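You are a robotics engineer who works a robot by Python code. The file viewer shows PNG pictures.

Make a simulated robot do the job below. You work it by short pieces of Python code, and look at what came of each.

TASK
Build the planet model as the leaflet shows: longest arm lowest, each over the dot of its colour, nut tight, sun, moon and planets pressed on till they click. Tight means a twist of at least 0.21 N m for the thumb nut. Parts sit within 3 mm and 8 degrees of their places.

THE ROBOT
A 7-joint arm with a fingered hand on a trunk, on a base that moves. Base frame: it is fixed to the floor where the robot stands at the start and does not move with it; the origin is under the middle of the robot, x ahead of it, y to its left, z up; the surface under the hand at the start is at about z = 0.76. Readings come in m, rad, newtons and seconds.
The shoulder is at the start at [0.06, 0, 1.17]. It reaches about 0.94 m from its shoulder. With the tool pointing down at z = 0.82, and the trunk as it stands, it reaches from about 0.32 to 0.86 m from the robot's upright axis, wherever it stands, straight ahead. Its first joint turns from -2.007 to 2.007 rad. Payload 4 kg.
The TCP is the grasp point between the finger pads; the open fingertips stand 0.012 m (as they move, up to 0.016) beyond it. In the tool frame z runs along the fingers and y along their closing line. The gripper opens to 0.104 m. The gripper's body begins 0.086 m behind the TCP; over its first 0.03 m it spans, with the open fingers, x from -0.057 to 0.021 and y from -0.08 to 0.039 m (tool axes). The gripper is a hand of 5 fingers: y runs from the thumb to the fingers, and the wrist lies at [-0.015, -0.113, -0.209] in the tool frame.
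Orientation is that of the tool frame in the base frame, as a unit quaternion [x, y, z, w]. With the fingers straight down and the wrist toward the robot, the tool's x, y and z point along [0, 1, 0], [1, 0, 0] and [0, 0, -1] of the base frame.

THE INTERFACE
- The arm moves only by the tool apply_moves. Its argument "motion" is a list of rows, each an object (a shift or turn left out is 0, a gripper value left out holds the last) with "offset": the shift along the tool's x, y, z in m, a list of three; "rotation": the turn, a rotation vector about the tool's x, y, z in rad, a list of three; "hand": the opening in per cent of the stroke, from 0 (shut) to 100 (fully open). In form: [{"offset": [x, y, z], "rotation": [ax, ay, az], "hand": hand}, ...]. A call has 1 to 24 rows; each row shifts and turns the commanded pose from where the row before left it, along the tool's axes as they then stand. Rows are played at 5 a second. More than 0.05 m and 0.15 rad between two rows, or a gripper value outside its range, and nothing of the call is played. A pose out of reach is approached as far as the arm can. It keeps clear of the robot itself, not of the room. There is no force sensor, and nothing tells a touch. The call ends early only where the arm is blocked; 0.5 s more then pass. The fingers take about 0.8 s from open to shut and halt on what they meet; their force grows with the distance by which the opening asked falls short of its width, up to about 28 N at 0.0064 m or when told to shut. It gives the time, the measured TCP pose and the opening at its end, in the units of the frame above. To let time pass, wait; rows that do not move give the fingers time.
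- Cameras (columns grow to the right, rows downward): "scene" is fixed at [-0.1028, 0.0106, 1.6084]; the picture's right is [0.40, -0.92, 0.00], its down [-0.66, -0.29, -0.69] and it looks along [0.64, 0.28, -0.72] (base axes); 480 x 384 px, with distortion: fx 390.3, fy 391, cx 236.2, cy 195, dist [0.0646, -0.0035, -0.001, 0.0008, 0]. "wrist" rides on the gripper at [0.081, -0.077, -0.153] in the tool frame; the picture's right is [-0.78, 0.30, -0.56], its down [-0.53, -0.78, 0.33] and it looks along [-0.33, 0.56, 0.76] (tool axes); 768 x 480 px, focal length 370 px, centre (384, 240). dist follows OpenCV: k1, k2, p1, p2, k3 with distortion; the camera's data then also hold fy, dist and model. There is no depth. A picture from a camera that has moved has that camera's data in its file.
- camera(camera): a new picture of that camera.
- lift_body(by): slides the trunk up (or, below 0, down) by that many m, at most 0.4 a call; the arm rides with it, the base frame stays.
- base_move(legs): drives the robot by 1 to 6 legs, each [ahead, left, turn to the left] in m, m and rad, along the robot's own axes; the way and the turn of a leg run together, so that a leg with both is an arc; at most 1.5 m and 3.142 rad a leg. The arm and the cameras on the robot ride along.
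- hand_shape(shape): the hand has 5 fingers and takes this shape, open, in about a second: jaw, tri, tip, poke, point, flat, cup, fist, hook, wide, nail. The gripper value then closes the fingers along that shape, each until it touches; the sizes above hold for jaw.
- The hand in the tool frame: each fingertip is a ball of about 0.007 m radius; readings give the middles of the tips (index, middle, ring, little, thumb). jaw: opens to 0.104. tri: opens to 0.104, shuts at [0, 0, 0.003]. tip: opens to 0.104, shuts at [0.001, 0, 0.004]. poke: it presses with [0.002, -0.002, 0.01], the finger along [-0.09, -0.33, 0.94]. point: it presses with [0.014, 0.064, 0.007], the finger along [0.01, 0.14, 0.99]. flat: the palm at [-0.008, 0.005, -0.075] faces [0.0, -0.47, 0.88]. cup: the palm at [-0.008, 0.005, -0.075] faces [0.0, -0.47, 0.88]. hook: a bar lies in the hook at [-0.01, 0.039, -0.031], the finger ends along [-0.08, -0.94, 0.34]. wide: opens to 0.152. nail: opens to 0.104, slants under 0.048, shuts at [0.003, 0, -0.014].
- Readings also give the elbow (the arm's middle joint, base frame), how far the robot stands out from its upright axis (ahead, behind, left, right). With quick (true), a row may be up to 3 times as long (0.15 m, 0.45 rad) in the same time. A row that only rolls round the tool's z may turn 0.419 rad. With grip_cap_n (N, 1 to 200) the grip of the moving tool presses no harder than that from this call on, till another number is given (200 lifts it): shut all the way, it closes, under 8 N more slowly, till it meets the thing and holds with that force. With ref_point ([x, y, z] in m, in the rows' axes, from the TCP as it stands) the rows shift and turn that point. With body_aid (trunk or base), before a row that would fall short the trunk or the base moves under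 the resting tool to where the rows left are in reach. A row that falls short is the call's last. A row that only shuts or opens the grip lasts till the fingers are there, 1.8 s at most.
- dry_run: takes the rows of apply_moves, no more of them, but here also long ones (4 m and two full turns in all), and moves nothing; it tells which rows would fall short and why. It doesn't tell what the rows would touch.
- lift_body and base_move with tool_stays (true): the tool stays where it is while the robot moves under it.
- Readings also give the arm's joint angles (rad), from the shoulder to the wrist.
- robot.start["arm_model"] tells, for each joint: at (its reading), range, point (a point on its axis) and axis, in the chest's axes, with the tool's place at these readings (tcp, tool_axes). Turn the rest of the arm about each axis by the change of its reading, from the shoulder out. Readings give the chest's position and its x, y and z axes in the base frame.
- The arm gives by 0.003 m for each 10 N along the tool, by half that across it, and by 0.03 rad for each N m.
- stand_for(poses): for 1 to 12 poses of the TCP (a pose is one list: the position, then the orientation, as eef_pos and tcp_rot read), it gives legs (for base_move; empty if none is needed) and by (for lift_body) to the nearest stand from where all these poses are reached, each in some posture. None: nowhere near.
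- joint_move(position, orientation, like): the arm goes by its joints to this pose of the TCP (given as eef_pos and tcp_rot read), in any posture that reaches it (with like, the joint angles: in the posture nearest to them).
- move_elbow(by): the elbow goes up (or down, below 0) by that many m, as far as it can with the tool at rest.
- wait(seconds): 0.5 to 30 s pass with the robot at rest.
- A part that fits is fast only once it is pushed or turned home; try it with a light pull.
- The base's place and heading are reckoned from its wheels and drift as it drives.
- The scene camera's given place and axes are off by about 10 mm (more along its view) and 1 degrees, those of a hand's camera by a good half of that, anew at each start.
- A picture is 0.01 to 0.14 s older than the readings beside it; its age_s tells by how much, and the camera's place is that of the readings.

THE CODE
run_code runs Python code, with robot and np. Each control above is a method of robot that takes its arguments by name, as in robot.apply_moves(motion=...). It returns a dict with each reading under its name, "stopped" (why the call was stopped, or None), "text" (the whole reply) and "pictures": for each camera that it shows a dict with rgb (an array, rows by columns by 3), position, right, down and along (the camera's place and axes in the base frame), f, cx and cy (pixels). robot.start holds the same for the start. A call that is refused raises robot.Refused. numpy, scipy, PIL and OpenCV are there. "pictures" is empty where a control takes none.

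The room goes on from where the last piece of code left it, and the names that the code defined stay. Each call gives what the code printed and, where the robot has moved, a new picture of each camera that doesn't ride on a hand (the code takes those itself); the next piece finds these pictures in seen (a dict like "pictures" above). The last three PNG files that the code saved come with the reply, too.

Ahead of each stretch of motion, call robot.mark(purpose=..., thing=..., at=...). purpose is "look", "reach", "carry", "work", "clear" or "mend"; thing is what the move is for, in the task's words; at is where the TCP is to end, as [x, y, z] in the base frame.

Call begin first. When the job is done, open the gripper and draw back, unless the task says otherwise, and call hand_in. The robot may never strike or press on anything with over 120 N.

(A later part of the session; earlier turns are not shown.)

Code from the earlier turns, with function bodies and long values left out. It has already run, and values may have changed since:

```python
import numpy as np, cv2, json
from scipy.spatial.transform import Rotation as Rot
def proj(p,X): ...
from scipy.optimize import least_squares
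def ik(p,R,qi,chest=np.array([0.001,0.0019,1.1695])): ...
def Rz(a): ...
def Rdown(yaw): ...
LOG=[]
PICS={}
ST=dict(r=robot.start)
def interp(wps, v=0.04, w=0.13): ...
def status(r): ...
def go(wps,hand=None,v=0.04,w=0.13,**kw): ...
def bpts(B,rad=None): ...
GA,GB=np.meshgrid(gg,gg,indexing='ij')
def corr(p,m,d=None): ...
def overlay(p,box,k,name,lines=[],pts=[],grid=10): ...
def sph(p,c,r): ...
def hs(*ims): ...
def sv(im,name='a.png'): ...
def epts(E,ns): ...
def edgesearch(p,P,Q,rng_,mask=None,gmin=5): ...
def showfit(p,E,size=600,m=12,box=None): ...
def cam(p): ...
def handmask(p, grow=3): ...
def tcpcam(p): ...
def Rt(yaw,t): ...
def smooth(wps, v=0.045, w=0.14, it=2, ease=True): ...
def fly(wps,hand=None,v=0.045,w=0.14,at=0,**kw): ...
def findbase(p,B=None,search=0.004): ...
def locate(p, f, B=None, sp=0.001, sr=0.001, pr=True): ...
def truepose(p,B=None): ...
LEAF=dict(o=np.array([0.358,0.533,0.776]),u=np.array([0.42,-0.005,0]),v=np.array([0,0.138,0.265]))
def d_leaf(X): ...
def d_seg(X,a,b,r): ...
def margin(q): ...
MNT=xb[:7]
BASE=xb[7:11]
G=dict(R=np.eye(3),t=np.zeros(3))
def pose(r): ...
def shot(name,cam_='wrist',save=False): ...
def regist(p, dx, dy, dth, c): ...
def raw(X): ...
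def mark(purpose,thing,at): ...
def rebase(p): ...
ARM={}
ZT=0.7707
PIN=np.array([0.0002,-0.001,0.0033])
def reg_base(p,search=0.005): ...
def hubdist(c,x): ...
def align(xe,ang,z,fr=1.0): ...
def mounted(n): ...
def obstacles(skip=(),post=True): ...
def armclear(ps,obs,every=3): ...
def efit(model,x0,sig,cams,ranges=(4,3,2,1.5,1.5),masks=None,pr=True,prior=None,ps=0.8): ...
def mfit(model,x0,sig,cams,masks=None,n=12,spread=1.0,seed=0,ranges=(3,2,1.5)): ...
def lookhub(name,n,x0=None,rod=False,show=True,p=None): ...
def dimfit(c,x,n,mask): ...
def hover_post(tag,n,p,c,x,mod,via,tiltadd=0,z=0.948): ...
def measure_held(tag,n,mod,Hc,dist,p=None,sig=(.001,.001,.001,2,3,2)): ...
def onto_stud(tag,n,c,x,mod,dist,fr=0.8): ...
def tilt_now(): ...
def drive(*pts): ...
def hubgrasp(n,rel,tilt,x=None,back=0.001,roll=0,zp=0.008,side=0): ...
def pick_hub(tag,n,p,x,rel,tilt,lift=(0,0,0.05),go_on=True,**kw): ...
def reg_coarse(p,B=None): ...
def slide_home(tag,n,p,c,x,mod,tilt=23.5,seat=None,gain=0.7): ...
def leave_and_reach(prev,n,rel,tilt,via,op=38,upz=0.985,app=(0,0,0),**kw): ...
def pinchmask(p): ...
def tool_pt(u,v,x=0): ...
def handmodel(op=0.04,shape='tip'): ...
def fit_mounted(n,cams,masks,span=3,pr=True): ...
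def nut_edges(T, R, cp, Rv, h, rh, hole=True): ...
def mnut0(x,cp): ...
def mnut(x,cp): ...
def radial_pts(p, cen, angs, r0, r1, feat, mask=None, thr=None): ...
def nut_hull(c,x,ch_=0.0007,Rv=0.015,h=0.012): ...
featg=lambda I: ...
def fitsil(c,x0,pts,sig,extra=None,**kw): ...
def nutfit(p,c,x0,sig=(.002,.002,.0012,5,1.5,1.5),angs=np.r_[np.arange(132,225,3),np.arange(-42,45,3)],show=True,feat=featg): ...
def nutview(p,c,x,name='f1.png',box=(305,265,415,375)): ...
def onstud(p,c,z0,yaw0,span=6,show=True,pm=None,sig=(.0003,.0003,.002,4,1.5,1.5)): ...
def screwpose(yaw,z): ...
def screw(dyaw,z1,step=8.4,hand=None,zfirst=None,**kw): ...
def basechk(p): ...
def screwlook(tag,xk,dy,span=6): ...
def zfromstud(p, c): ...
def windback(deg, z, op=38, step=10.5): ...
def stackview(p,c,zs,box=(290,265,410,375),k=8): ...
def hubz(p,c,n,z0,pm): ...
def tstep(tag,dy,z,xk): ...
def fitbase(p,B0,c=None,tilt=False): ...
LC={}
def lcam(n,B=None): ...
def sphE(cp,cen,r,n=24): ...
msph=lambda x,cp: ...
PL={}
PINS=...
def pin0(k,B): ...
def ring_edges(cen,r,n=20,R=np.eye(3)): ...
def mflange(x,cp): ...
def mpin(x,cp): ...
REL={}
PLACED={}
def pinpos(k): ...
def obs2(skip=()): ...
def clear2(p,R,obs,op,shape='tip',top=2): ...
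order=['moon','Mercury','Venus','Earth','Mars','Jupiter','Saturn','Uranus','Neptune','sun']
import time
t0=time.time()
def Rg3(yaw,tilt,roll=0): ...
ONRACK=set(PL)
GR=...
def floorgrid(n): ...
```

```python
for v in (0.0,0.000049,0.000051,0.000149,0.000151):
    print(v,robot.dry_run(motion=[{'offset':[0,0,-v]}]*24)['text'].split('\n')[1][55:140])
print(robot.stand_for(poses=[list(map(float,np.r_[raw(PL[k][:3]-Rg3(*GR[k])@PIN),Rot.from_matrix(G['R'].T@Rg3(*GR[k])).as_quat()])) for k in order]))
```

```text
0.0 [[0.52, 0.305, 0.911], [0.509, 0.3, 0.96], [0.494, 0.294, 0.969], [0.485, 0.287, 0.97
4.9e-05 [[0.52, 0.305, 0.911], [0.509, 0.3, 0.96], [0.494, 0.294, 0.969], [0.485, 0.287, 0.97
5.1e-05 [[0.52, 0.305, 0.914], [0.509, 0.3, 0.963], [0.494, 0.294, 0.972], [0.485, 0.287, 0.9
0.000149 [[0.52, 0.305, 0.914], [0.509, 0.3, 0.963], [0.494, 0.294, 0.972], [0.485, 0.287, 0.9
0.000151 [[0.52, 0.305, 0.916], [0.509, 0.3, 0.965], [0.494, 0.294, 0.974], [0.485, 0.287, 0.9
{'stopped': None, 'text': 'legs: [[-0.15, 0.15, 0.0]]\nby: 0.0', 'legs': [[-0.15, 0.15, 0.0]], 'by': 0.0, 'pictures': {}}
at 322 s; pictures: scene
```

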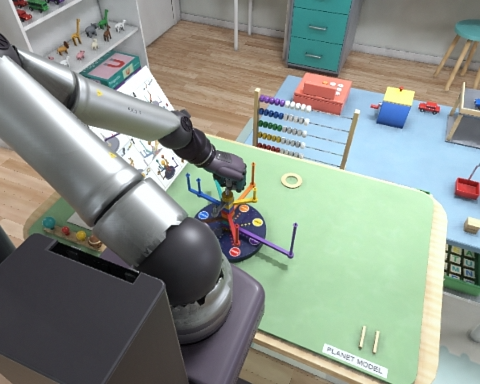

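```python
LAST={}
def rows_from(poses,hands=None):
    p,R=ST['p'].copy(),ST['R'].copy();rows=[]
    for i,(pn,Rn) in enumerate(poses):
        o=np.round(R.T@(pn-p),4);rv=np.round(Rot.from_matrix(R.T@Rn).as_rotvec(),4)
        row=dict(offset=[float(x) for x in o],rotation=[float(x) for x in rv])
        if hands is not None and hands[i] is not None: row['hand']=float(hands[i])
        rows.append(row);p=p+R@o;R=R@Rot.from_rotvec(rv).as_matrix()
    LAST['p'],LAST['R']=p,R
    return rows
def play(poses,hands=None,**kw):
    for i in range(0,len(poses),24):
        ps=poses[i:i+24];hs_=None if hands is None else hands[i:i+24]
        r=robot.apply_moves(motion=rows_from(ps,hs_),**kw)
        ST['p'],ST['R']=LAST['p'],LAST['R'];ST['r']=r;LOG.append((ST['p'],ST['R'],{k:v for k,v in r.items() if k!='pictures'}))
        if r['stopped'] or 'short' in r['text']:
            print(r['text']);status(r);ST['p'],ST['R']=pose(r);raise RuntimeError('stopped')
    status(r);return r
ST['p']=ST['p']+[0,0,0.004]   # the rounding drift of the screwing rows
Rm=Rg3(*GR['moon']);top=np.array([0.505,0.285,0.985])
ps=smooth([(ST['p']+[0,0,0.045],None),(top,Rm)],v=0.03);print(len(ps),[a[0][2].round(3) for a in ps])
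hands=[None]*len(ps);i0=next(i for i,a in enumerate(ps) if a[0][2]>0.958);hands[i0+1]=25
mark('clear','thumb nut',top);play(ps,hands)
N21=shot('N21');c21,t21,R21=truepose(N21);print(ST['r']['fingertips'])
sv(N21['rgb'],'f1.png')
```

```text
10 [np.float64(0.93), np.float64(0.957), np.float64(0.964), np.float64(0.968), np.float64(0.971), np.float64(0.974), np.float64(0.978), np.float64(0.981), np.float64(0.984), np.float64(0.985)]
t 324.8 pos [0.5049 0.2841 0.9837] err mm [-0.1 -0.9 -1.3] rot err deg [ 0.03 -0.13 -0.3 ] w 0.0238 stop None q [-1.47  0.68 -1.11  2.31 -0.09  0.06  0.58]
N21 cam-cmd mm [-1.4 -0.4 -0.8] deg [-0.1  -0.06 -0.29]
Traceback (most recent call last):
  File "code35", line 3, in truepose
    f=findbase(p,B);c,d=locate(p,f,B);tp,tR=tcpcam(p);Rd=Rot.from_rotvec(d[3:]).as_matrix()
  File "code28", line 4, in findbase
    f=basefeat(c,B)
  File "code13", line 43, in basefeat
    f=bigfit(p,c) if i%5==4 else dotfit(p,c)
                                 ~~~~~~^^^^^
  File "code13", line 19, in dotfit
    ring=I[(GR>0.0041)&(GR<0.005)];bg=np.median(ring,0);fg=np.median(I[GR<0.0015],0);d=fg-bg
            ^^^^^^^^^
TypeError: '>' not supported between instances of 'dict' and 'float'
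at 325 s; pictures: scene
```

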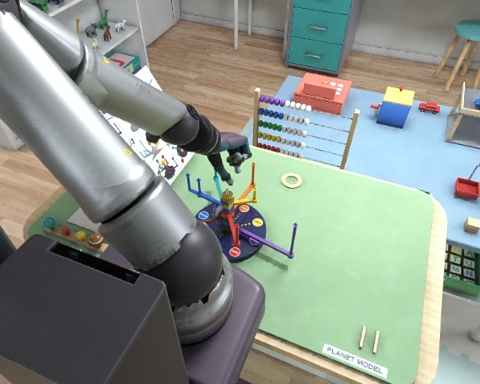

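```python
GRASP=GR
GR=np.hypot(GA,GB)
c21,t21,R21=truepose(N21)
x21=onstud(N21,c21,0.9027,49.3-5.1-3,span=12,pm=handmask(N21,0),show=False)
print('nut rel base now',(x21[3]-BASE[3])%30,'before slip',(49.28+4.2)%30)
u=proj(c21,np.r_[BASE[:2],0.9]).astype(int)
E=mnut(x21,c21['position'])
for k in PINS:
    if (pinpos(k)-c21['position'])@c21['along']>0.03: E+=mpin(pinpos(k),c21['position'])
sv(overlay(c21,(0,100,520,480),3,None,E,grid=0),'f1.png')
```

```text
locate n 11 d mm/mrad [-0.14  0.02 -0.27 -0.06  0.22 -0.39] rms 0.19
  true-cmd mm [-1.6 -0.4 -1. ] true [0.5034 0.2846 0.984 ]
nut on stud [ 0.5009  0.3002  0.9016 45.0773  0.2463  2.0834] [48, 48, 47, 47]
nut rel base now 24.407317440015724 before slip 23.480000000000004
at 325 s; pictures: f1.png
```

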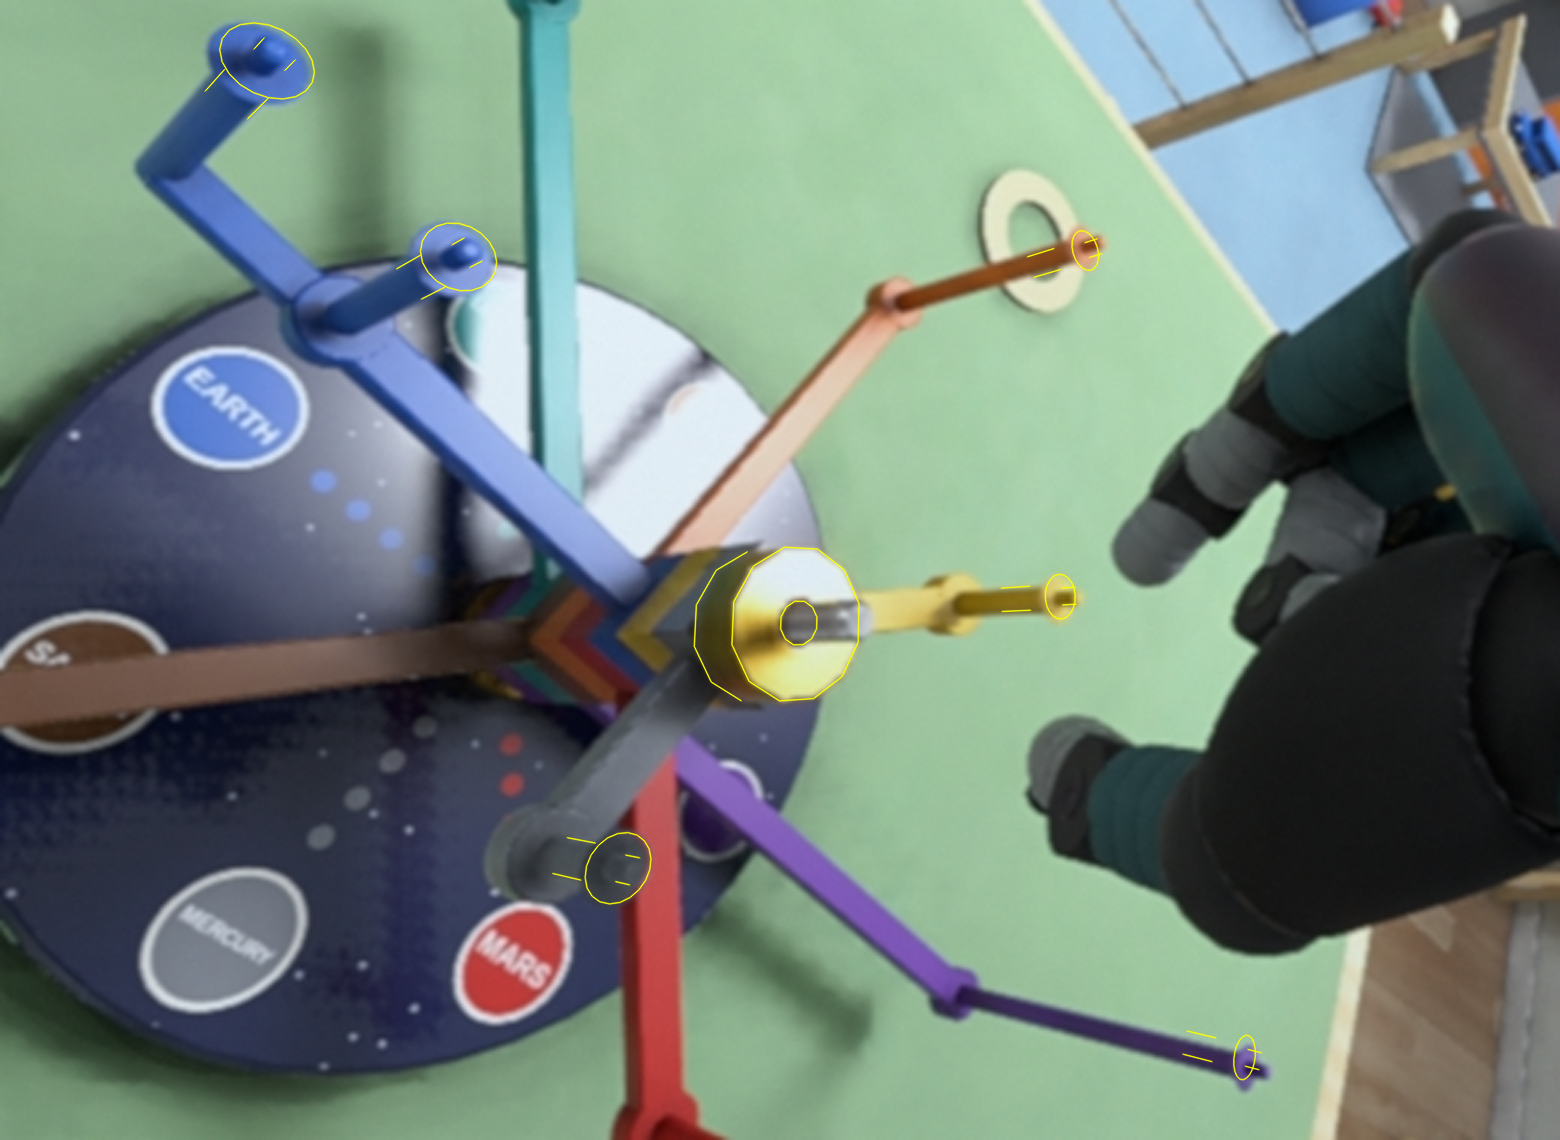

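```python
LC['N21']=c21;lcam('N20',BASE);lcam('N19_5',BASE)
mark('reach','moon',PL['moon'][:3]-Rm@PIN)
drive((-0.07,0.36))
M0=shot('M0');rebase(M0);reg_coarse(M0);reg_base(M0)
c0=cam(M0);E=[sph(c0,PL[k][:3],PL[k][3]) for k in PL if (PL[k][:3]-c0['position'])@c0['along']>0.05]
for k in PINS: E+=mpin(pinpos(k),c0['position'])
sv(overlay(c0,(0,0,768,480),2,None,E,pts=list(bpts(BASE)),grid=0),'f1.png');print(ST['r']['text'])
```

```text
None [-0.0687, 0.3577, -0.001] [0.3527, 0.4408, 0.9837] 326.8
M0 cam-cmd mm [-155.3  157.2   -2.4] deg [-0.09 -0.05 -0.26]
coarse (np.float32(570.3328), np.float64(-0.012), np.float64(0.004))
reg n 5 [-0.0016  0.0054 -0.119   0.0008] rms 0.0685591226931912
time: 326.8
eef_pos: [0.3527, 0.4408, 0.9837]
tcp_rot: [0.698, 0.694, -0.121, 0.124]
gripper_width: 0.0238
shape: tip
fingertips: [[-0.0002, 0.0197, 0.0038], [-0.0094, -0.0034, -0.0477], [-0.0254, -0.0067, -0.0549], [-0.0362, -0.0077, -0.0618], [0.0007, -0.0211, 0.0032]]
joint angles: [-1.47, 0.682, -1.108, 2.313, -0.089, 0.056, 0.576]
elbow: [0.0137, 0.5813, 1.4397]
trunk travel left (down, up): [-0.75, 0.24]
robot x, y, heading: [-0.0687, 0.3577, -0.001]
stands out: [0.466, 0.276, 0.3, 0.276]
chest position: [-0.0684, 0.362, 1.1698]
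chest axes: [[1.0, -0.0015, -0.0005], [0.0015, 1.0, -0.0017], [0.0005, 0.0017, 1.0]]
at 327 s; pictures: scene, f1.png
```

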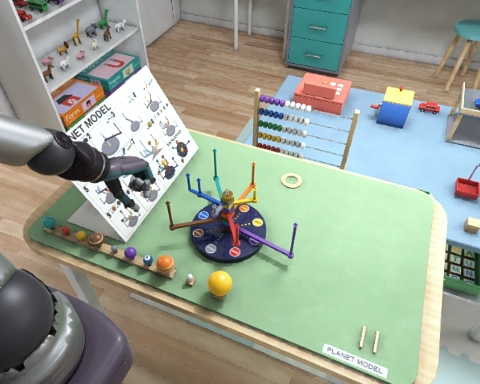

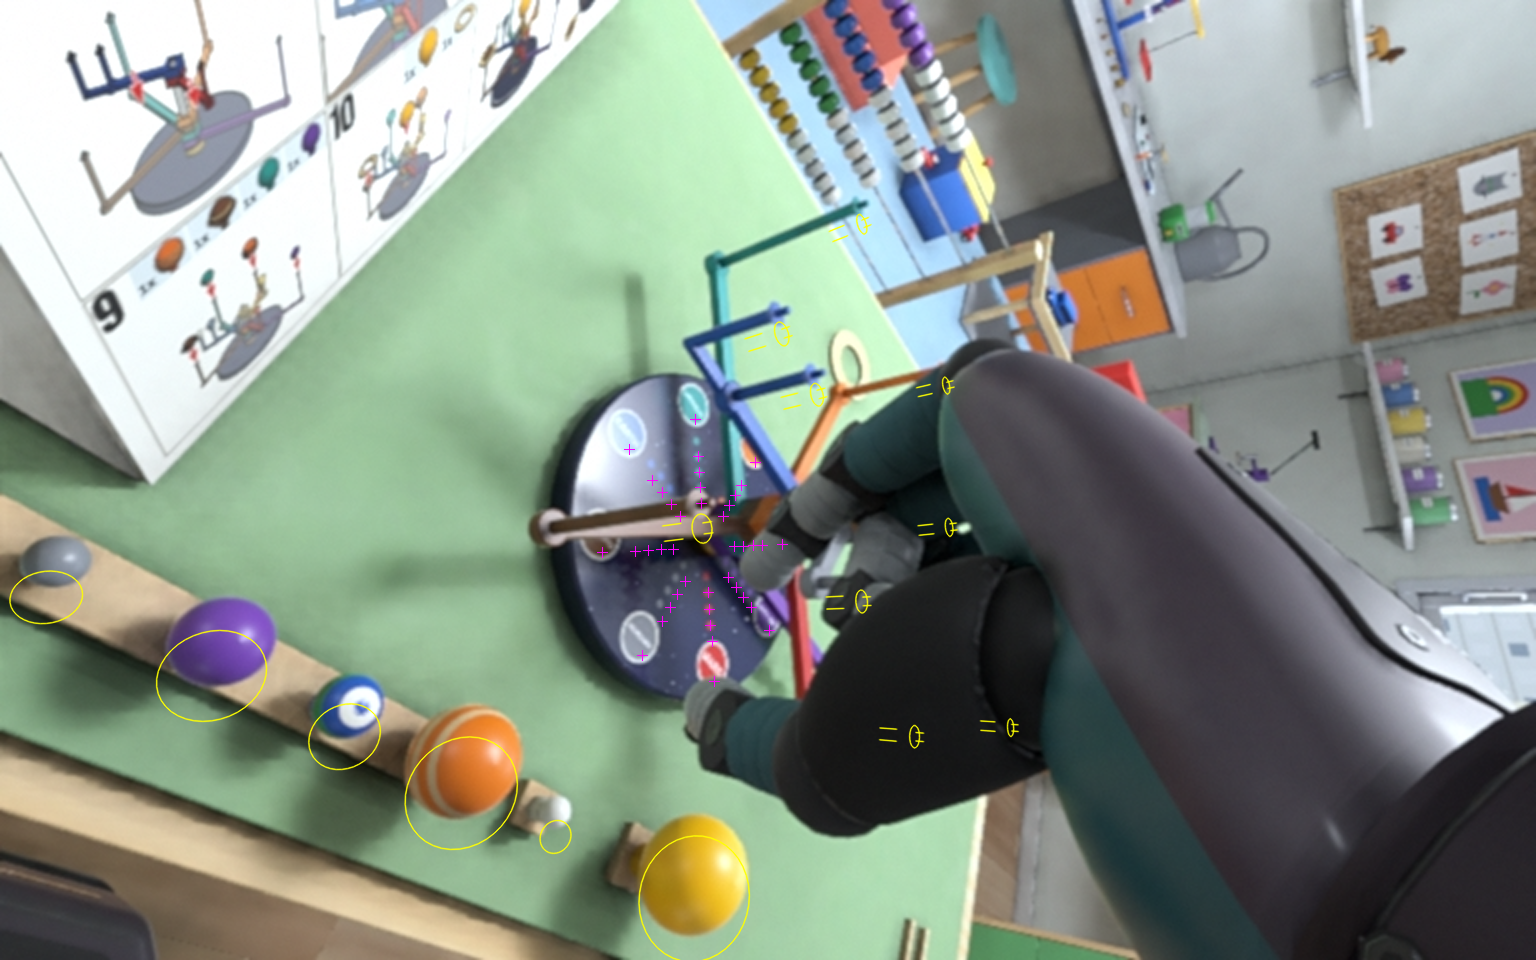

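```python
def reg_pts(p,P3,uv):
    c=cam(p);c3_=np.r_[BASE[:2],0];P3=np.array(P3);uv=np.array(uv,float)
    def res(x):
        R=Rz(x[2]);t=c3_-R@c3_+[x[0],x[1],0];return (proj(c,(P3-t)@R)-uv).ravel()
    s=least_squares(res,np.zeros(3),x_scale=[1e-3,1e-3,.1]);print(s.x,s.fun.round(1));regist(p,*s.x,BASE[:2])
bp=bpts(BASE)
reg_pts(M0,[PL['sun'][:3],PL['Jupiter'][:3],PL['Earth'][:3],PL['Neptune'][:3],PL['Mercury'][:3],PL['moon'][:3],bp[4*5+4],bp[5*5+4],bp[1*5+4],bp[2*5+4]],
 np.array([(694,874),(464,761),(348,706),(222,641),(56,561),(554,809),(639,637),(711,662),(693,404),(627,432)])/2-0.25)
def locate_balls(p,ks,useb=True,pr=True,sp=0.0012,sr=0.0012,masks=None,extra=None):
    # camera pose corrected on the balls' outlines (and the base's dots)
    d=np.zeros(6);f=findbase(p) if useb else {};ids=list(f);uv=np.array([f[i] for i in ids]);P3=bpts(BASE)
    pm=handmask(p,2) if masks is None else masks
    for rg in (3,2,1.5):
        c=corr(p,MNT,d);E=[e for k in ks for e in sphE(c['position'],PL[k][:3],PL[k][3])];P,Q=epts(E,[1]*len(E));tg,n,w=edgesearch(c,P,Q,rg,pm)
        def res(d):
            c=corr(p,MNT,d);E=[e for k in ks for e in sphE(c['position'],PL[k][:3],PL[k][3])];P,_=epts(E,[1]*len(E))
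            return np.r_[((proj(c,P)-tg)*n).sum(1)*w/0.5,(proj(c,P3[ids])-uv).ravel()/0.2 if ids else [],d[:3]/sp,d[3:]/sr]
        s=least_squares(res,d,loss='soft_l1',x_scale=1e-3);d=s.x
    if pr: print('locate balls n',len(ids),(d*1e3).round(2))
    return corr(p,MNT,d),d
c0,d0=locate_balls(M0,['sun','Jupiter','Earth','Neptune','Mercury','moon'],sp=0.003,sr=0.002)
E=[sph(c0,PL[k][:3],PL[k][3]) for k in PL if (PL[k][:3]-c0['position'])@c0['along']>0.05]
for k in PINS: E+=mpin(pinpos(k),c0['position'])
sv(overlay(c0,(0,80,480,480),3,None,E,pts=list(bpts(BASE)),grid=0),'f1.png');print(G)
```

```text
[-0.0095 -0.005   0.0594] [ 0.2 -0.4  0.3  0.8  0.2 -0.3 -1.9 -0.  -0.8 -0.5  1.2  1.3  1.7 -1.   1.8  0.4  1.4 -0.5  1.4 -0.4]
locate balls n 10 [-2.14  2.5  -0.65 -6.05 -7.15 -0.04]
{'R': array([[ 1.   ,  0.001,  0.   ],
       [-0.001,  1.   ,  0.   ],
       [ 0.   ,  0.   ,  1.   ]]), 't': array([-0.002 , -0.0018,  0.    ])}
at 327 s; pictures: f1.png
```

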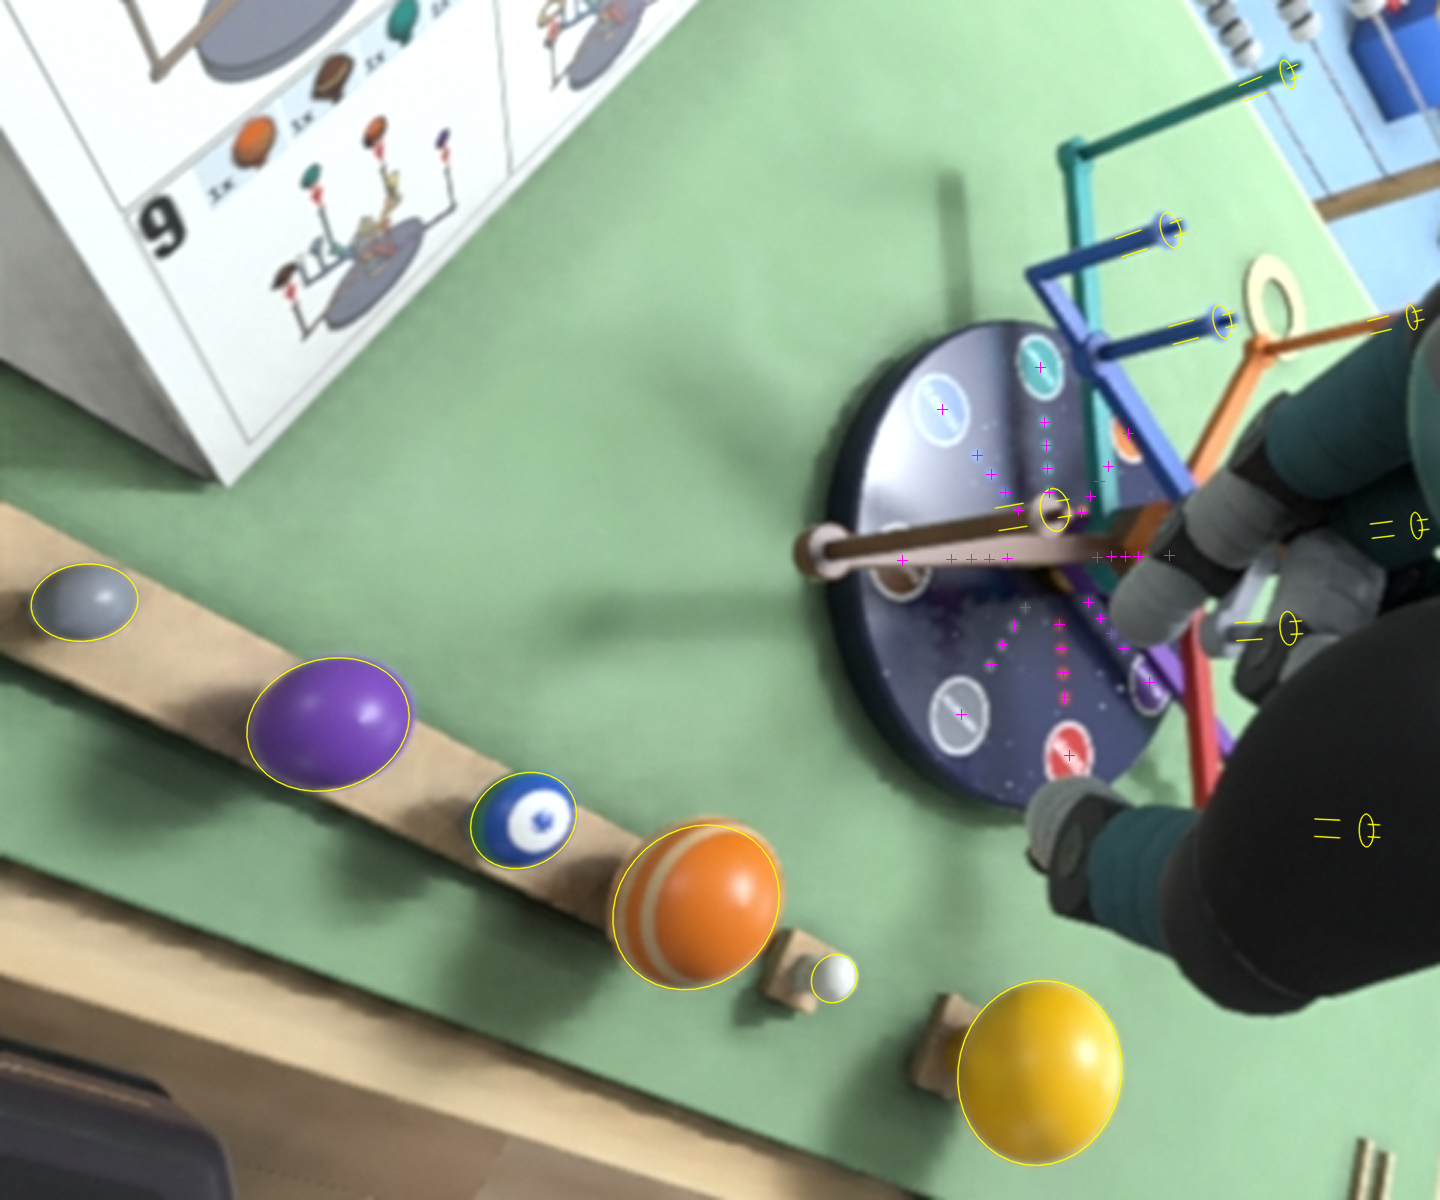

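```python
reg_base(M0);c0,_=locate(M0,findbase(M0));LC['M0']=c0
vs={'sun':['N14_0','N18_0','A2','N4','N17','M0'],'moon':['N14_0','N18_0','F8c','I5a','N4','M0'],'Jupiter':['N14_0','F8c','I3','I5a','N14_1','M0'],'Earth':['N14_0','F8c','I3','I5a','N14_1','M0'],
'Neptune':['N14_0','F8c','I3','I5a','N14_1','M0'],'Mercury':['N14_0','F8c','I3','I5a','N14_1','M0']}
ims=[]
for k,ns in vs.items():
    cs=[lcam(n) for n in ns];x=PL[k].copy()
    if k=='Jupiter': x[3]=0.022
    x=mfit(msph,x,[.0015,.0015,.0015,.0007],cs,n=6,ranges=(3,2,1.5));PL[k]=x;print(k,'bottom',(x[2]-x[3]).round(4))
    ims.append(hs(*[cv2.resize(showfit(c,msph(x,c['position']),300,m=10),(260,260)) for c in cs]))
sv(np.vstack(ims),'f1.png');print(G)
```

```text
reg n 10 [ 0.0013 -0.0008 -0.1148  0.0009] rms 0.10923455479849611
locate n 12 d mm/mrad [ 0.09 -0.06  0.84  0.13  0.03 -0.08] rms 0.11
scores [315, 315, 315, 315, 313]
fit [0.3221 0.2432 0.8161 0.028 ] sd [0.     0.     0.0001 0.    ] med 0.28 458
sun bottom 0.7881
scores [90, 90, 89, 89, 88]
fit [0.3228 0.3229 0.7931 0.007 ] sd [0.0001 0.0001 0.0001 0.    ] med 0.18 123
moon bottom 0.7861
scores [204, 199, 196, 195, 172]
fit [0.3226 0.3878 0.8077 0.0218] sd [0.0001 0.     0.0001 0.    ] med 0.24 352
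Jupiter bottom 0.7859
scores [85, 85, 85, 85, 85]
fit [0.3226 0.4382 0.7976 0.0116] sd [0.0001 0.0001 0.0001 0.    ] med 0.19 127
Earth bottom 0.786
scores [114, 112, 112, 112, 112]
fit [0.3228 0.4878 0.8006 0.0146] sd [0.0001 0.0001 0.0001 0.    ] med 0.23 184
Neptune bottom 0.7861
scores [68, 68, 68, 68, 68]
fit [0.3227 0.538  0.7931 0.0079] sd [0.0001 0.0001 0.0001 0.    ] med 0.12 124
Mercury bottom 0.7853
{'R': array([[ 1.   ,  0.003,  0.   ],
       [-0.003,  1.   ,  0.   ],
       [ 0.   ,  0.   ,  1.   ]]), 't': array([-0.0013, -0.0016,  0.    ])}
at 327 s; pictures: f1.png
```

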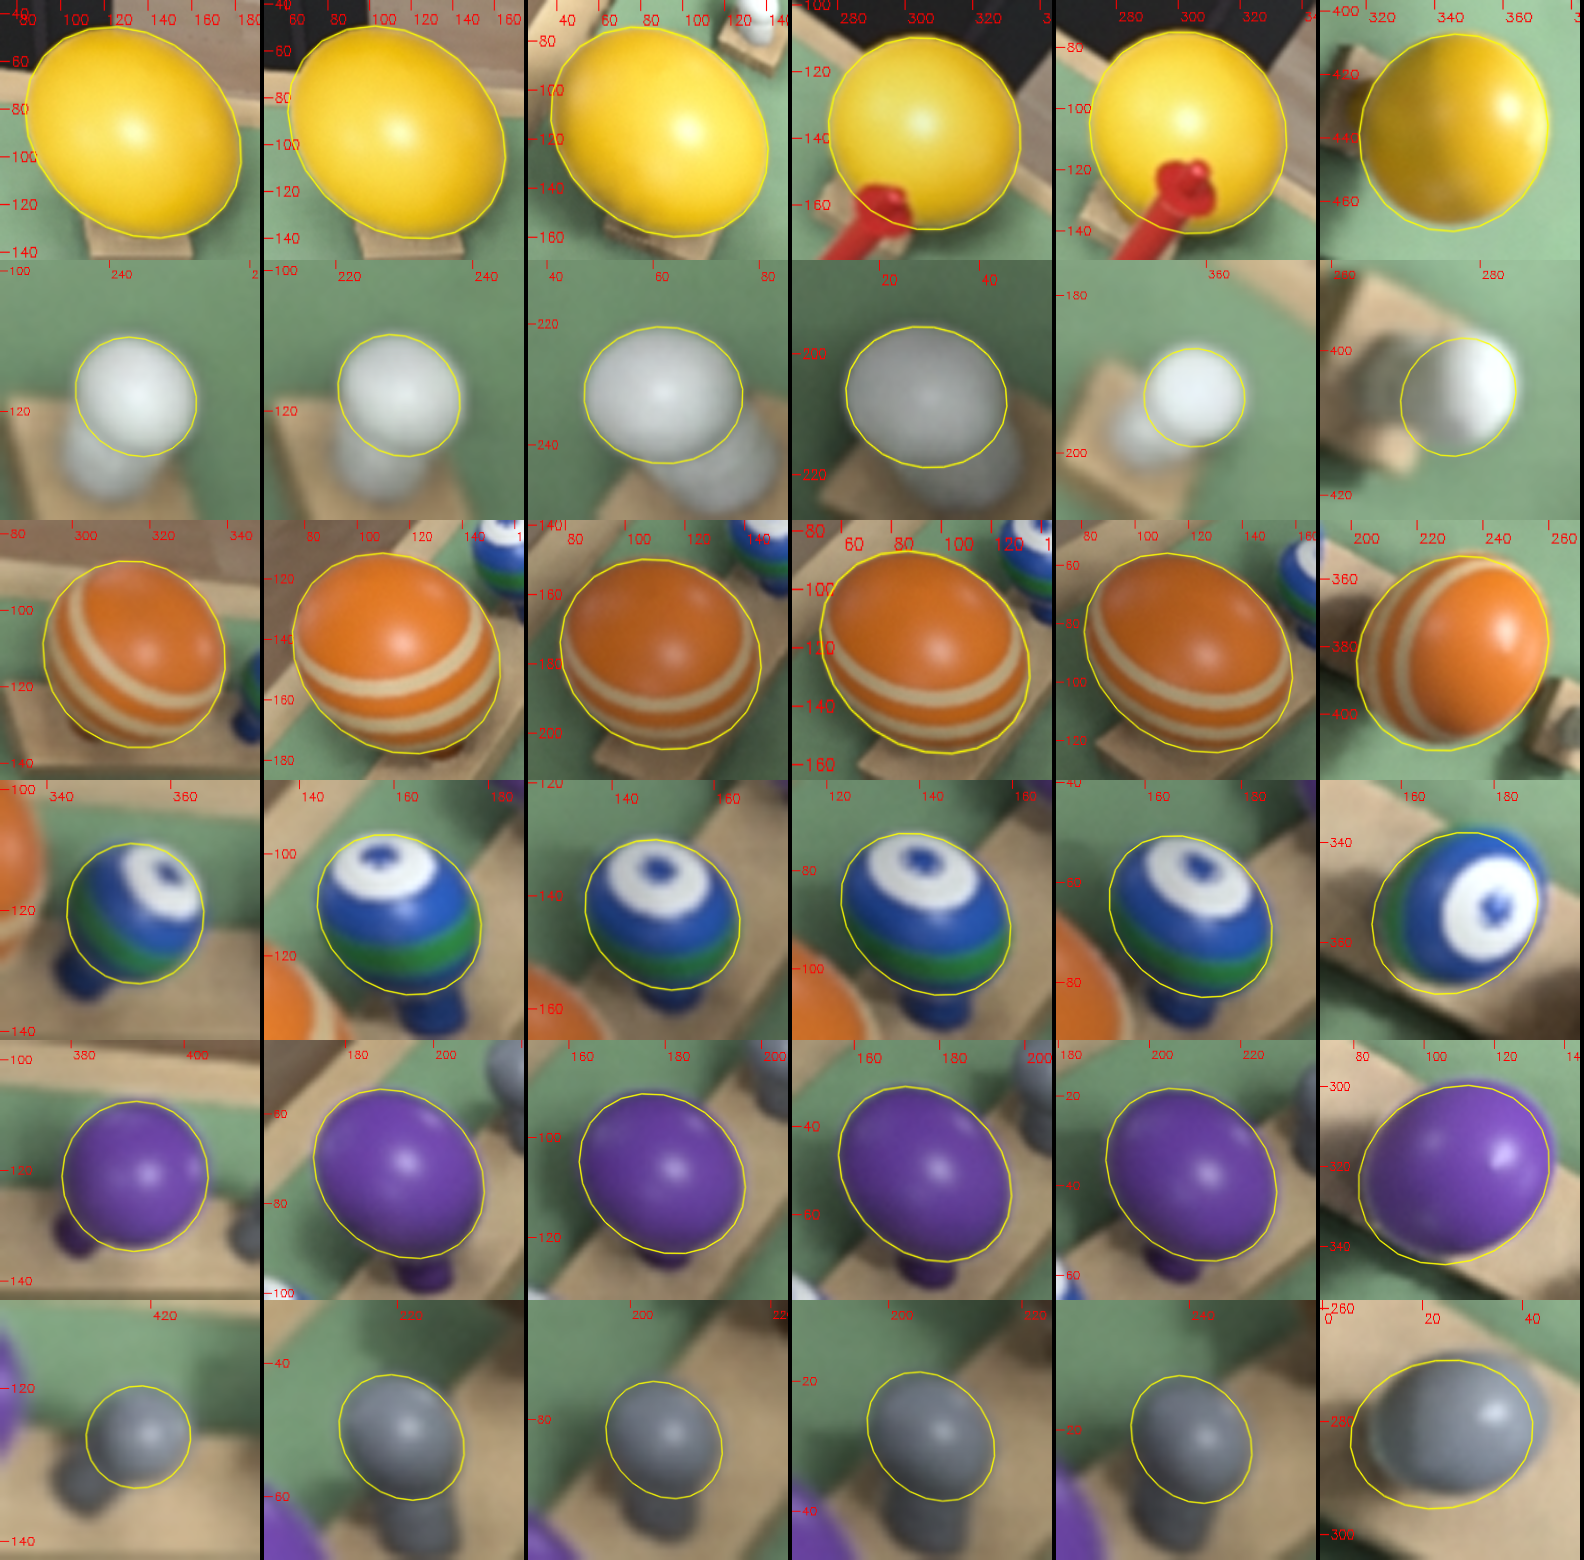

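```python
for k,y in zip(['Jupiter','Earth','Neptune','Mercury','Saturn','Venus','Mars','Uranus'],0.388+0.05*np.arange(8)): PL[k][:2]=[0.3227,y]
PL['Jupiter'][3]=0.022;PL['Mercury'][3]=0.008;PL['moon'][3]=0.007
for k in PL:
    if k!='sun': PL[k][2]=0.786+PL[k][3]
def ballE(cp,cen,r,Rb,rs,Ls,n=24):
    # outline of a ball with its stem (Rb: axes of the part, z up; Ls: centre to the stem's end); the count of edges stays fixed
    cen=np.array(cen);E=sphE(cp,cen,r,n);cl=Rb.T@(cp-cen);a0=np.arctan2(cl[1],cl[0])
    a=a0+np.radians(np.linspace(-90,90,7));A=np.stack([rs*np.cos(a),rs*np.sin(a),np.full(7,-Ls)],1)*[1.02,1.02,1]@Rb.T+cen
    S_=[A[i:i+2] for i in range(6)]
    for s in (1,-1):
        o=rs*np.array([np.cos(a0+s*np.pi/2),np.sin(a0+s*np.pi/2)])
        for z0,z1 in ((-Ls,-Ls+0.003),(-Ls+0.003,-Ls+0.006),(-Ls+0.006,-Ls+0.009)): S_.append(np.array([np.r_[o,z0],np.r_[o,z1]])@Rb.T+cen)
    return E,S_
def ballmodel(c,x0,r,rs,Ls,R0_=np.eye(3),free=False):
    # chooses the visible pieces once, at x0; x = centre, tilt about world x and y (deg)
    def full(x,cp):
        Rb=Rot.from_rotvec(np.radians([x[3],x[4],0])).as_matrix()@R0_
        return ballE(cp,x[:3],r,Rb,*( (x[5],x[6]) if free else (rs,Ls)))
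    sel={}
    def m(x,cp):
        key=tuple(np.round(cp,4))
        if key not in sel:
            E,S_=full(x0,cp);d=x0[:3]-cp;D=np.linalg.norm(d);d=d/D
            off=lambda X:(X-cp)/((X-cp)@d)*D-d*D
            Rb=Rot.from_rotvec(np.radians([x0[3],x0[4],0])).as_matrix()@R0_;ax=off(x0[:3]-Rb[:,2]*Ls);La=np.linalg.norm(ax);ax=ax/La
            ke=[i for i,e in enumerate(E) if not(off(e.mean(0))@ax>0 and np.linalg.norm(np.cross(off(e.mean(0)),ax))<rs*1.25 and La+rs*0.7>r)]
            ks=[i for i,e in enumerate(S_) if np.linalg.norm(off(e.mean(0)))>r+0.001];sel[key]=(ke,ks)
        E,S_=full(x,cp);ke,ks=sel[key];return [E[i] for i in ke]+[S_[i] for i in ks]
    return m
ims=[]
for k in ('moon','Mercury','Earth','Neptune'):
    cs=[lcam(n) for n in ('N14_0','F8c','I5a','N14_1','N18_0')];x0=np.r_[PL[k][:3],0,0,0.005,PL[k][3]+0.009]
    m=ballmodel(cs[0],x0,PL[k][3],0.005,PL[k][3]+0.009,free=True)
    x=mfit(m,x0,[.0005,.0005,.0005,1,1,.001,.0015],cs,n=6);print(k,'stem r',x[5].round(4),'below ball',(x[6]-PL[k][3]).round(4),'end z',(x[2]-x[6]).round(4))
    ims.append(hs(*[cv2.resize(showfit(c,m(x,c['position']),300,m=8),(300,300)) for c in cs]))
sv(np.vstack(ims),'f1.png')
```

```text
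scores [98, 98, 98, 98, 98]
fit [0.3227 0.323  0.793  0.0548 0.1153 0.0055 0.0146] sd [0.0001 0.0001 0.0002 0.3785 0.4406 0.0001 0.0003] med 0.17 132
moon stem r 0.0055 below ball 0.0076 end z 0.7784
scores [92, 92, 92, 92, 91]
fit [ 0.3228  0.5378  0.7937  0.183  -0.3296  0.0054  0.0162] sd [0.0001 0.0002 0.0002 0.4685 0.3796 0.0001 0.0002] med 0.19 141
Mercury stem r 0.0054 below ball 0.0082 end z 0.7775
scores [110, 109, 109, 109, 109]
fit [ 0.3228  0.438   0.7978  0.0039 -0.1119  0.0052  0.0202] sd [0.0001 0.0001 0.0002 0.4155 0.3519 0.0001 0.0002] med 0.2 144
Earth stem r 0.0052 below ball 0.0087 end z 0.7776
scores [130, 130, 130, 129, 129]
fit [ 0.3228  0.488   0.8005  0.0922 -0.1763  0.0052  0.023 ] sd [0.0001 0.0002 0.0001 0.4329 0.3251 0.0001 0.0002] med 0.18 172
Neptune stem r 0.0052 below ball 0.0085 end z 0.7775
at 327 s; pictures: f1.png
```

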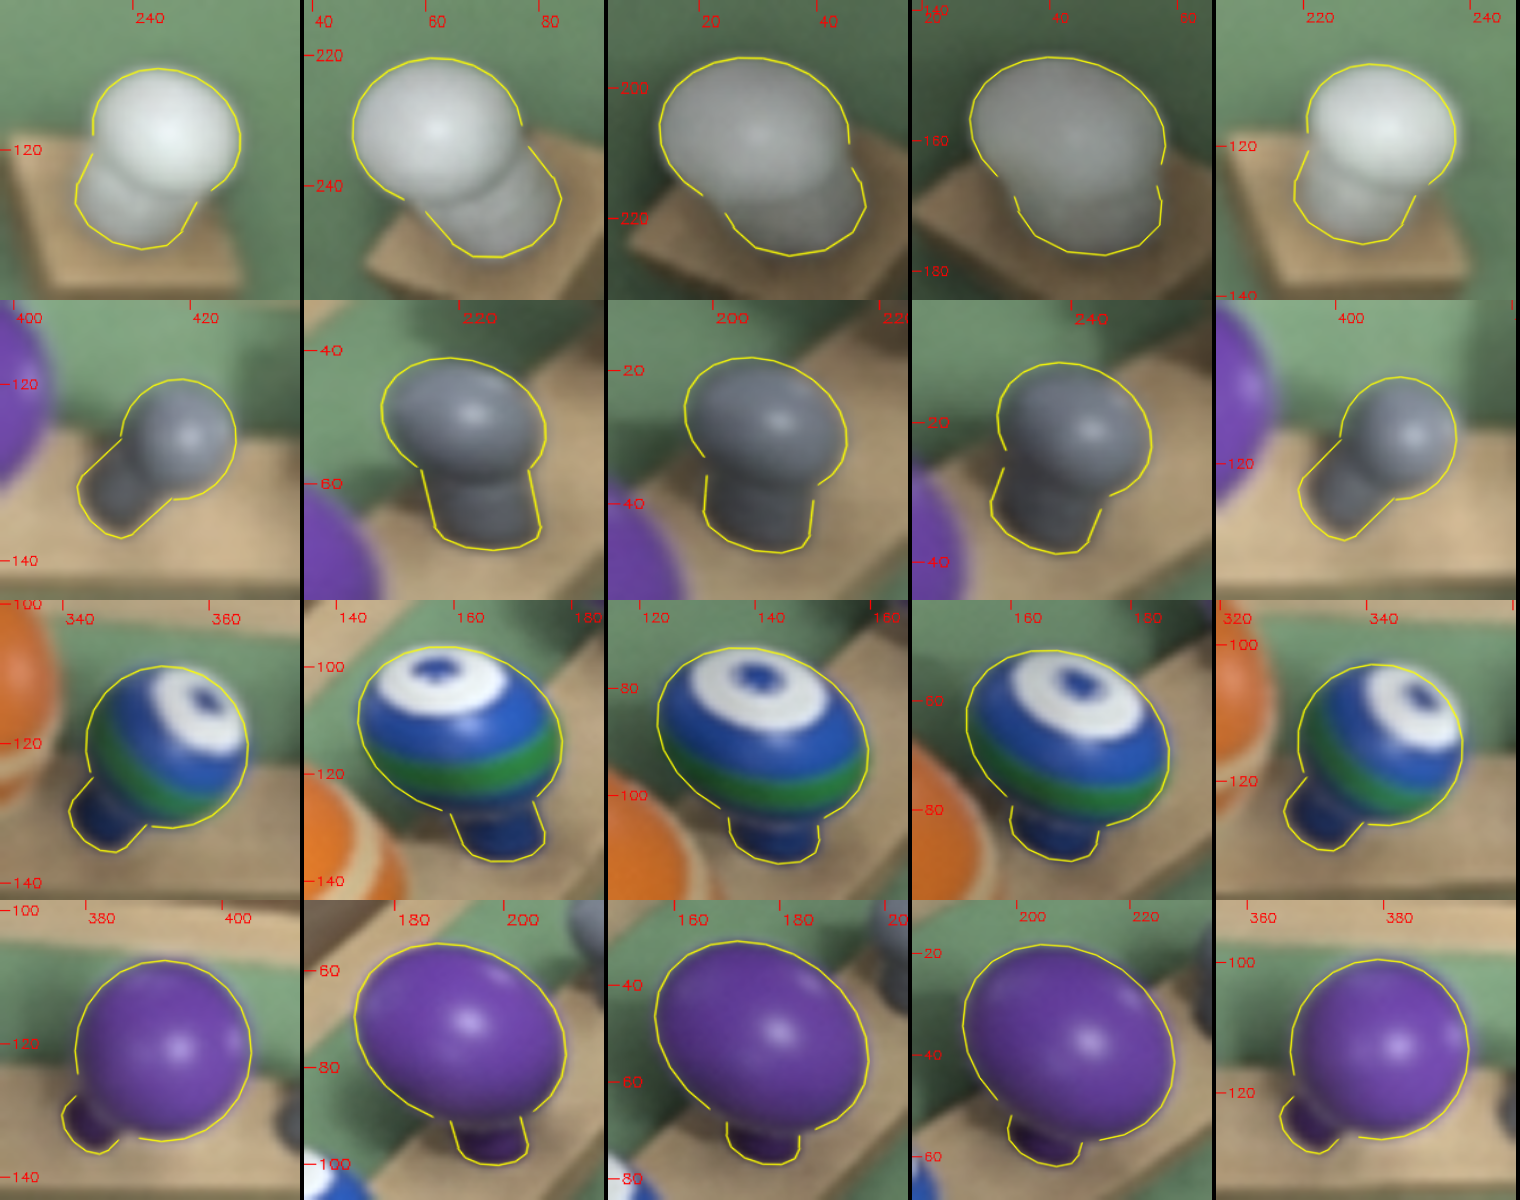

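```python
RS,LS=0.0054,0.0082
def pclear(ps,ob,op,shape='tip'): return sorted([clear2(p_,R_,ob,op,shape,1)[0]+(i,) for i,(p_,R_) in enumerate(ps)])[:3]
def okdry(wp):
    t=robot.dry_run(motion=rows_from(interp(wp,3,6)))['text'];assert t.startswith('every'),t
def lookball(tag,k,others=(),x0=None,show=True,p=None):
    p=p or shot(tag);c=cam(p);r=PL[k][3];x0=np.r_[PL[k][:3],0,0] if x0 is None else x0
    m=ballmodel(c,x0,r,RS,r+LS);pm=handmask(p,0)
    x=mfit(m,x0,[.0025,.0025,.0003,.3,.3],[c],masks=[pm],n=8,ranges=(5,3,2,1.5))
    tp,tR=tcpcam(p);print('ball in tool',(tR.T@(x[:3]-tp)*1e3).round(1),'eef z - cam z',round((p['tp'][2]-tp[2])*1e3,1))
    if show: sv(hs(p['rgb'],overlay(c,(300,250,440,390),5,None,m(x,c['position']))),'f1.png')
    return p,c,x
k='moon';Rg=Rg3(*GRASP[k]);pg=PL[k][:3]-Rg@PIN
wp=[(pg+[0,0.01,0.10],Rg),(pg+[0,0,0.02],Rg)];ps=smooth(wp);ob=obs2();print(len(ps),pclear(ps,ob,0.026),armclear(ps,ob));okdry(wp+[(pg,Rg)])
fly(wp)
M1,m1,xm1=lookball('M1','moon')
```

```text
7 [(13, 'thumb', 'moon', 6), (23, 'thumb', 'moon', 5), (47, 'index', 'Saturn_rod', 1)] ([(161, 'Jupiter', 6), (161, 'Jupiter', 6)], 'joint margin', np.float64(0.21), array([-0.92,  1.29, -0.71,  2.35, -0.01, -0.72,  0.68]))
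t 328.7 pos [0.3257 0.3254 0.8178] err mm [1.9 1.6 1.6] rot err deg [-0.12 -0.05  0.  ] w 0.0238 stop None q [-0.9   1.27 -0.69  2.36  0.02 -0.72  0.63]
M1 cam-cmd mm [2.9 0.4 0.6] deg [-0.21 -0.08 -0.02]
scores [15, 15, 15, 15, 15]
fit [ 0.3243  0.3231  0.793   0.006  -0.0008] sd [0.0001 0.0002 0.0001 0.1487 0.1483] med 0.18 25
ball in tool [ 7.2 -2.5 22.7] eef z - cam z 1.0
at 329 s; pictures: scene, f1.png
```

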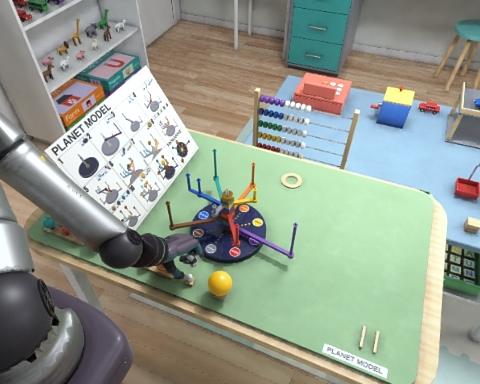

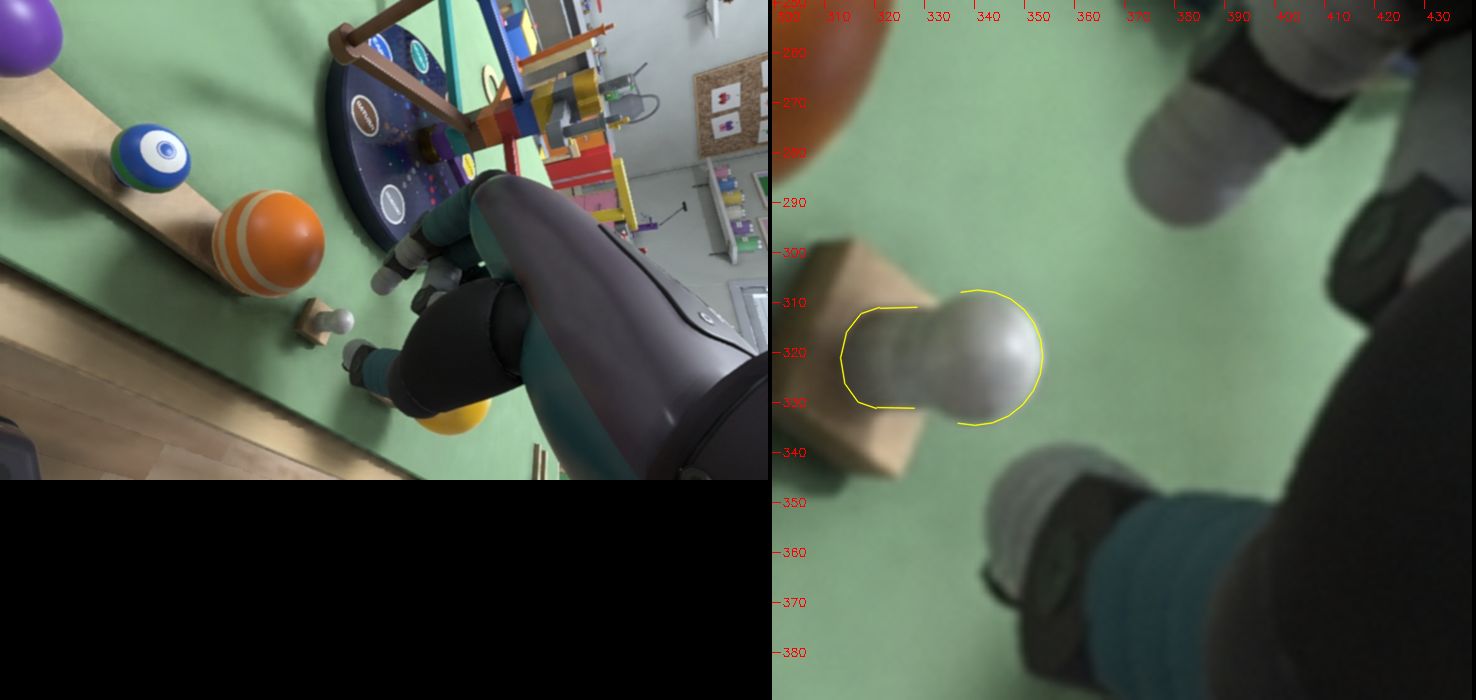

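```python
def truerack(p,ks,pr=True):
    c,d=locate_balls(p,ks,useb=False,sp=0.0015,sr=0.0015,pr=pr);tp,tR=tcpcam(p);Rd=Rot.from_rotvec(d[3:]).as_matrix()
    t=p['position']+d[:3]+Rd@(tp-p['position'])
    if pr: print('  true-cmd mm',((t-p['cp'])*1e3).round(1))
    return c,t,Rd@tR
c,t,R_=truerack(M1,['Jupiter','Earth','Neptune','moon'])
def ballfit(p,c,k,x0,sig,pm,R0_=np.eye(3),n=6,ranges=(3,2,1.5)):
    r=PL[k][3];m=ballmodel(c,x0,r,RS,r+LS,R0_);x=mfit(m,x0,sig,[c],masks=[pm],n=n,ranges=ranges);return x,m
x,m=ballfit(M1,c,'moon',np.r_[PL['moon'][:3],0,0],[.001,.001,.0003,.3,.3],handmask(M1,0))
err=t-M1['cp'];pg=x[:3]-Rg@PIN-err*0.8
go([(pg+[0,0,0.007],Rg,0.015),(pg,Rg,0.007)])
M2=shot('M2');c2,t2,R2=truerack(M2,['Jupiter','Earth','Neptune'])
x2,m=ballfit(M2,c2,'moon',np.r_[PL['moon'][:3],0,0],[.001,.001,.0003,.3,.3],handmask(M2,-0))
print('ball in tool',(R2.T@(x2[:3]-t2)*1e3).round(1),ST['r']['fingertips'])
ft=np.array(ST['r']['fingertips']);sv(overlay(c2,(320,260,430,370),8,None,m(x2,c2['position']),pts=[t2+R2@ft[0],t2+R2@ft[4]]),'f1.png')
```

```text
locate balls n 0 [-1.98  0.51  0.91  0.46  0.29  0.98]
  true-cmd mm [1.  1.  1.5]
scores [15, 15, 15, 15, 15]
fit [ 0.3228  0.3229  0.793   0.0123 -0.0038] sd [0.0001 0.0002 0.0001 0.1488 0.1483] med 0.19 24
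t 329.7 pos [0.3224 0.3251 0.7973] err mm [-0.6  2.1  2.3] rot err deg [-0.12 -0.05  0.  ] w 0.0238 stop None q [-0.89  1.34 -0.65  2.33  0.07 -0.75  0.64]
M2 cam-cmd mm [0.1 0.9 2. ] deg [-0.25 -0.01  0.04]
locate balls n 0 [-1.08  0.52  0.39 -0.72  0.33  0.71]
  true-cmd mm [-1.   1.4  2.4]
scores [11, 11, 11, 11, 11]
fit [ 0.3223  0.3236  0.7929 -0.0114  0.0148] sd [0.0001 0.0002 0.0001 0.1495 0.1487] med 0.26 24
ball in tool [0.8 0.3 4.6] [[-0.0002, 0.0197, 0.0038], [-0.0094, -0.0034, -0.0477], [-0.0254, -0.0067, -0.0549], [-0.0362, -0.0077, -0.0618], [0.0007, -0.0211, 0.0032]]
at 330 s; pictures: scene, f1.png
```

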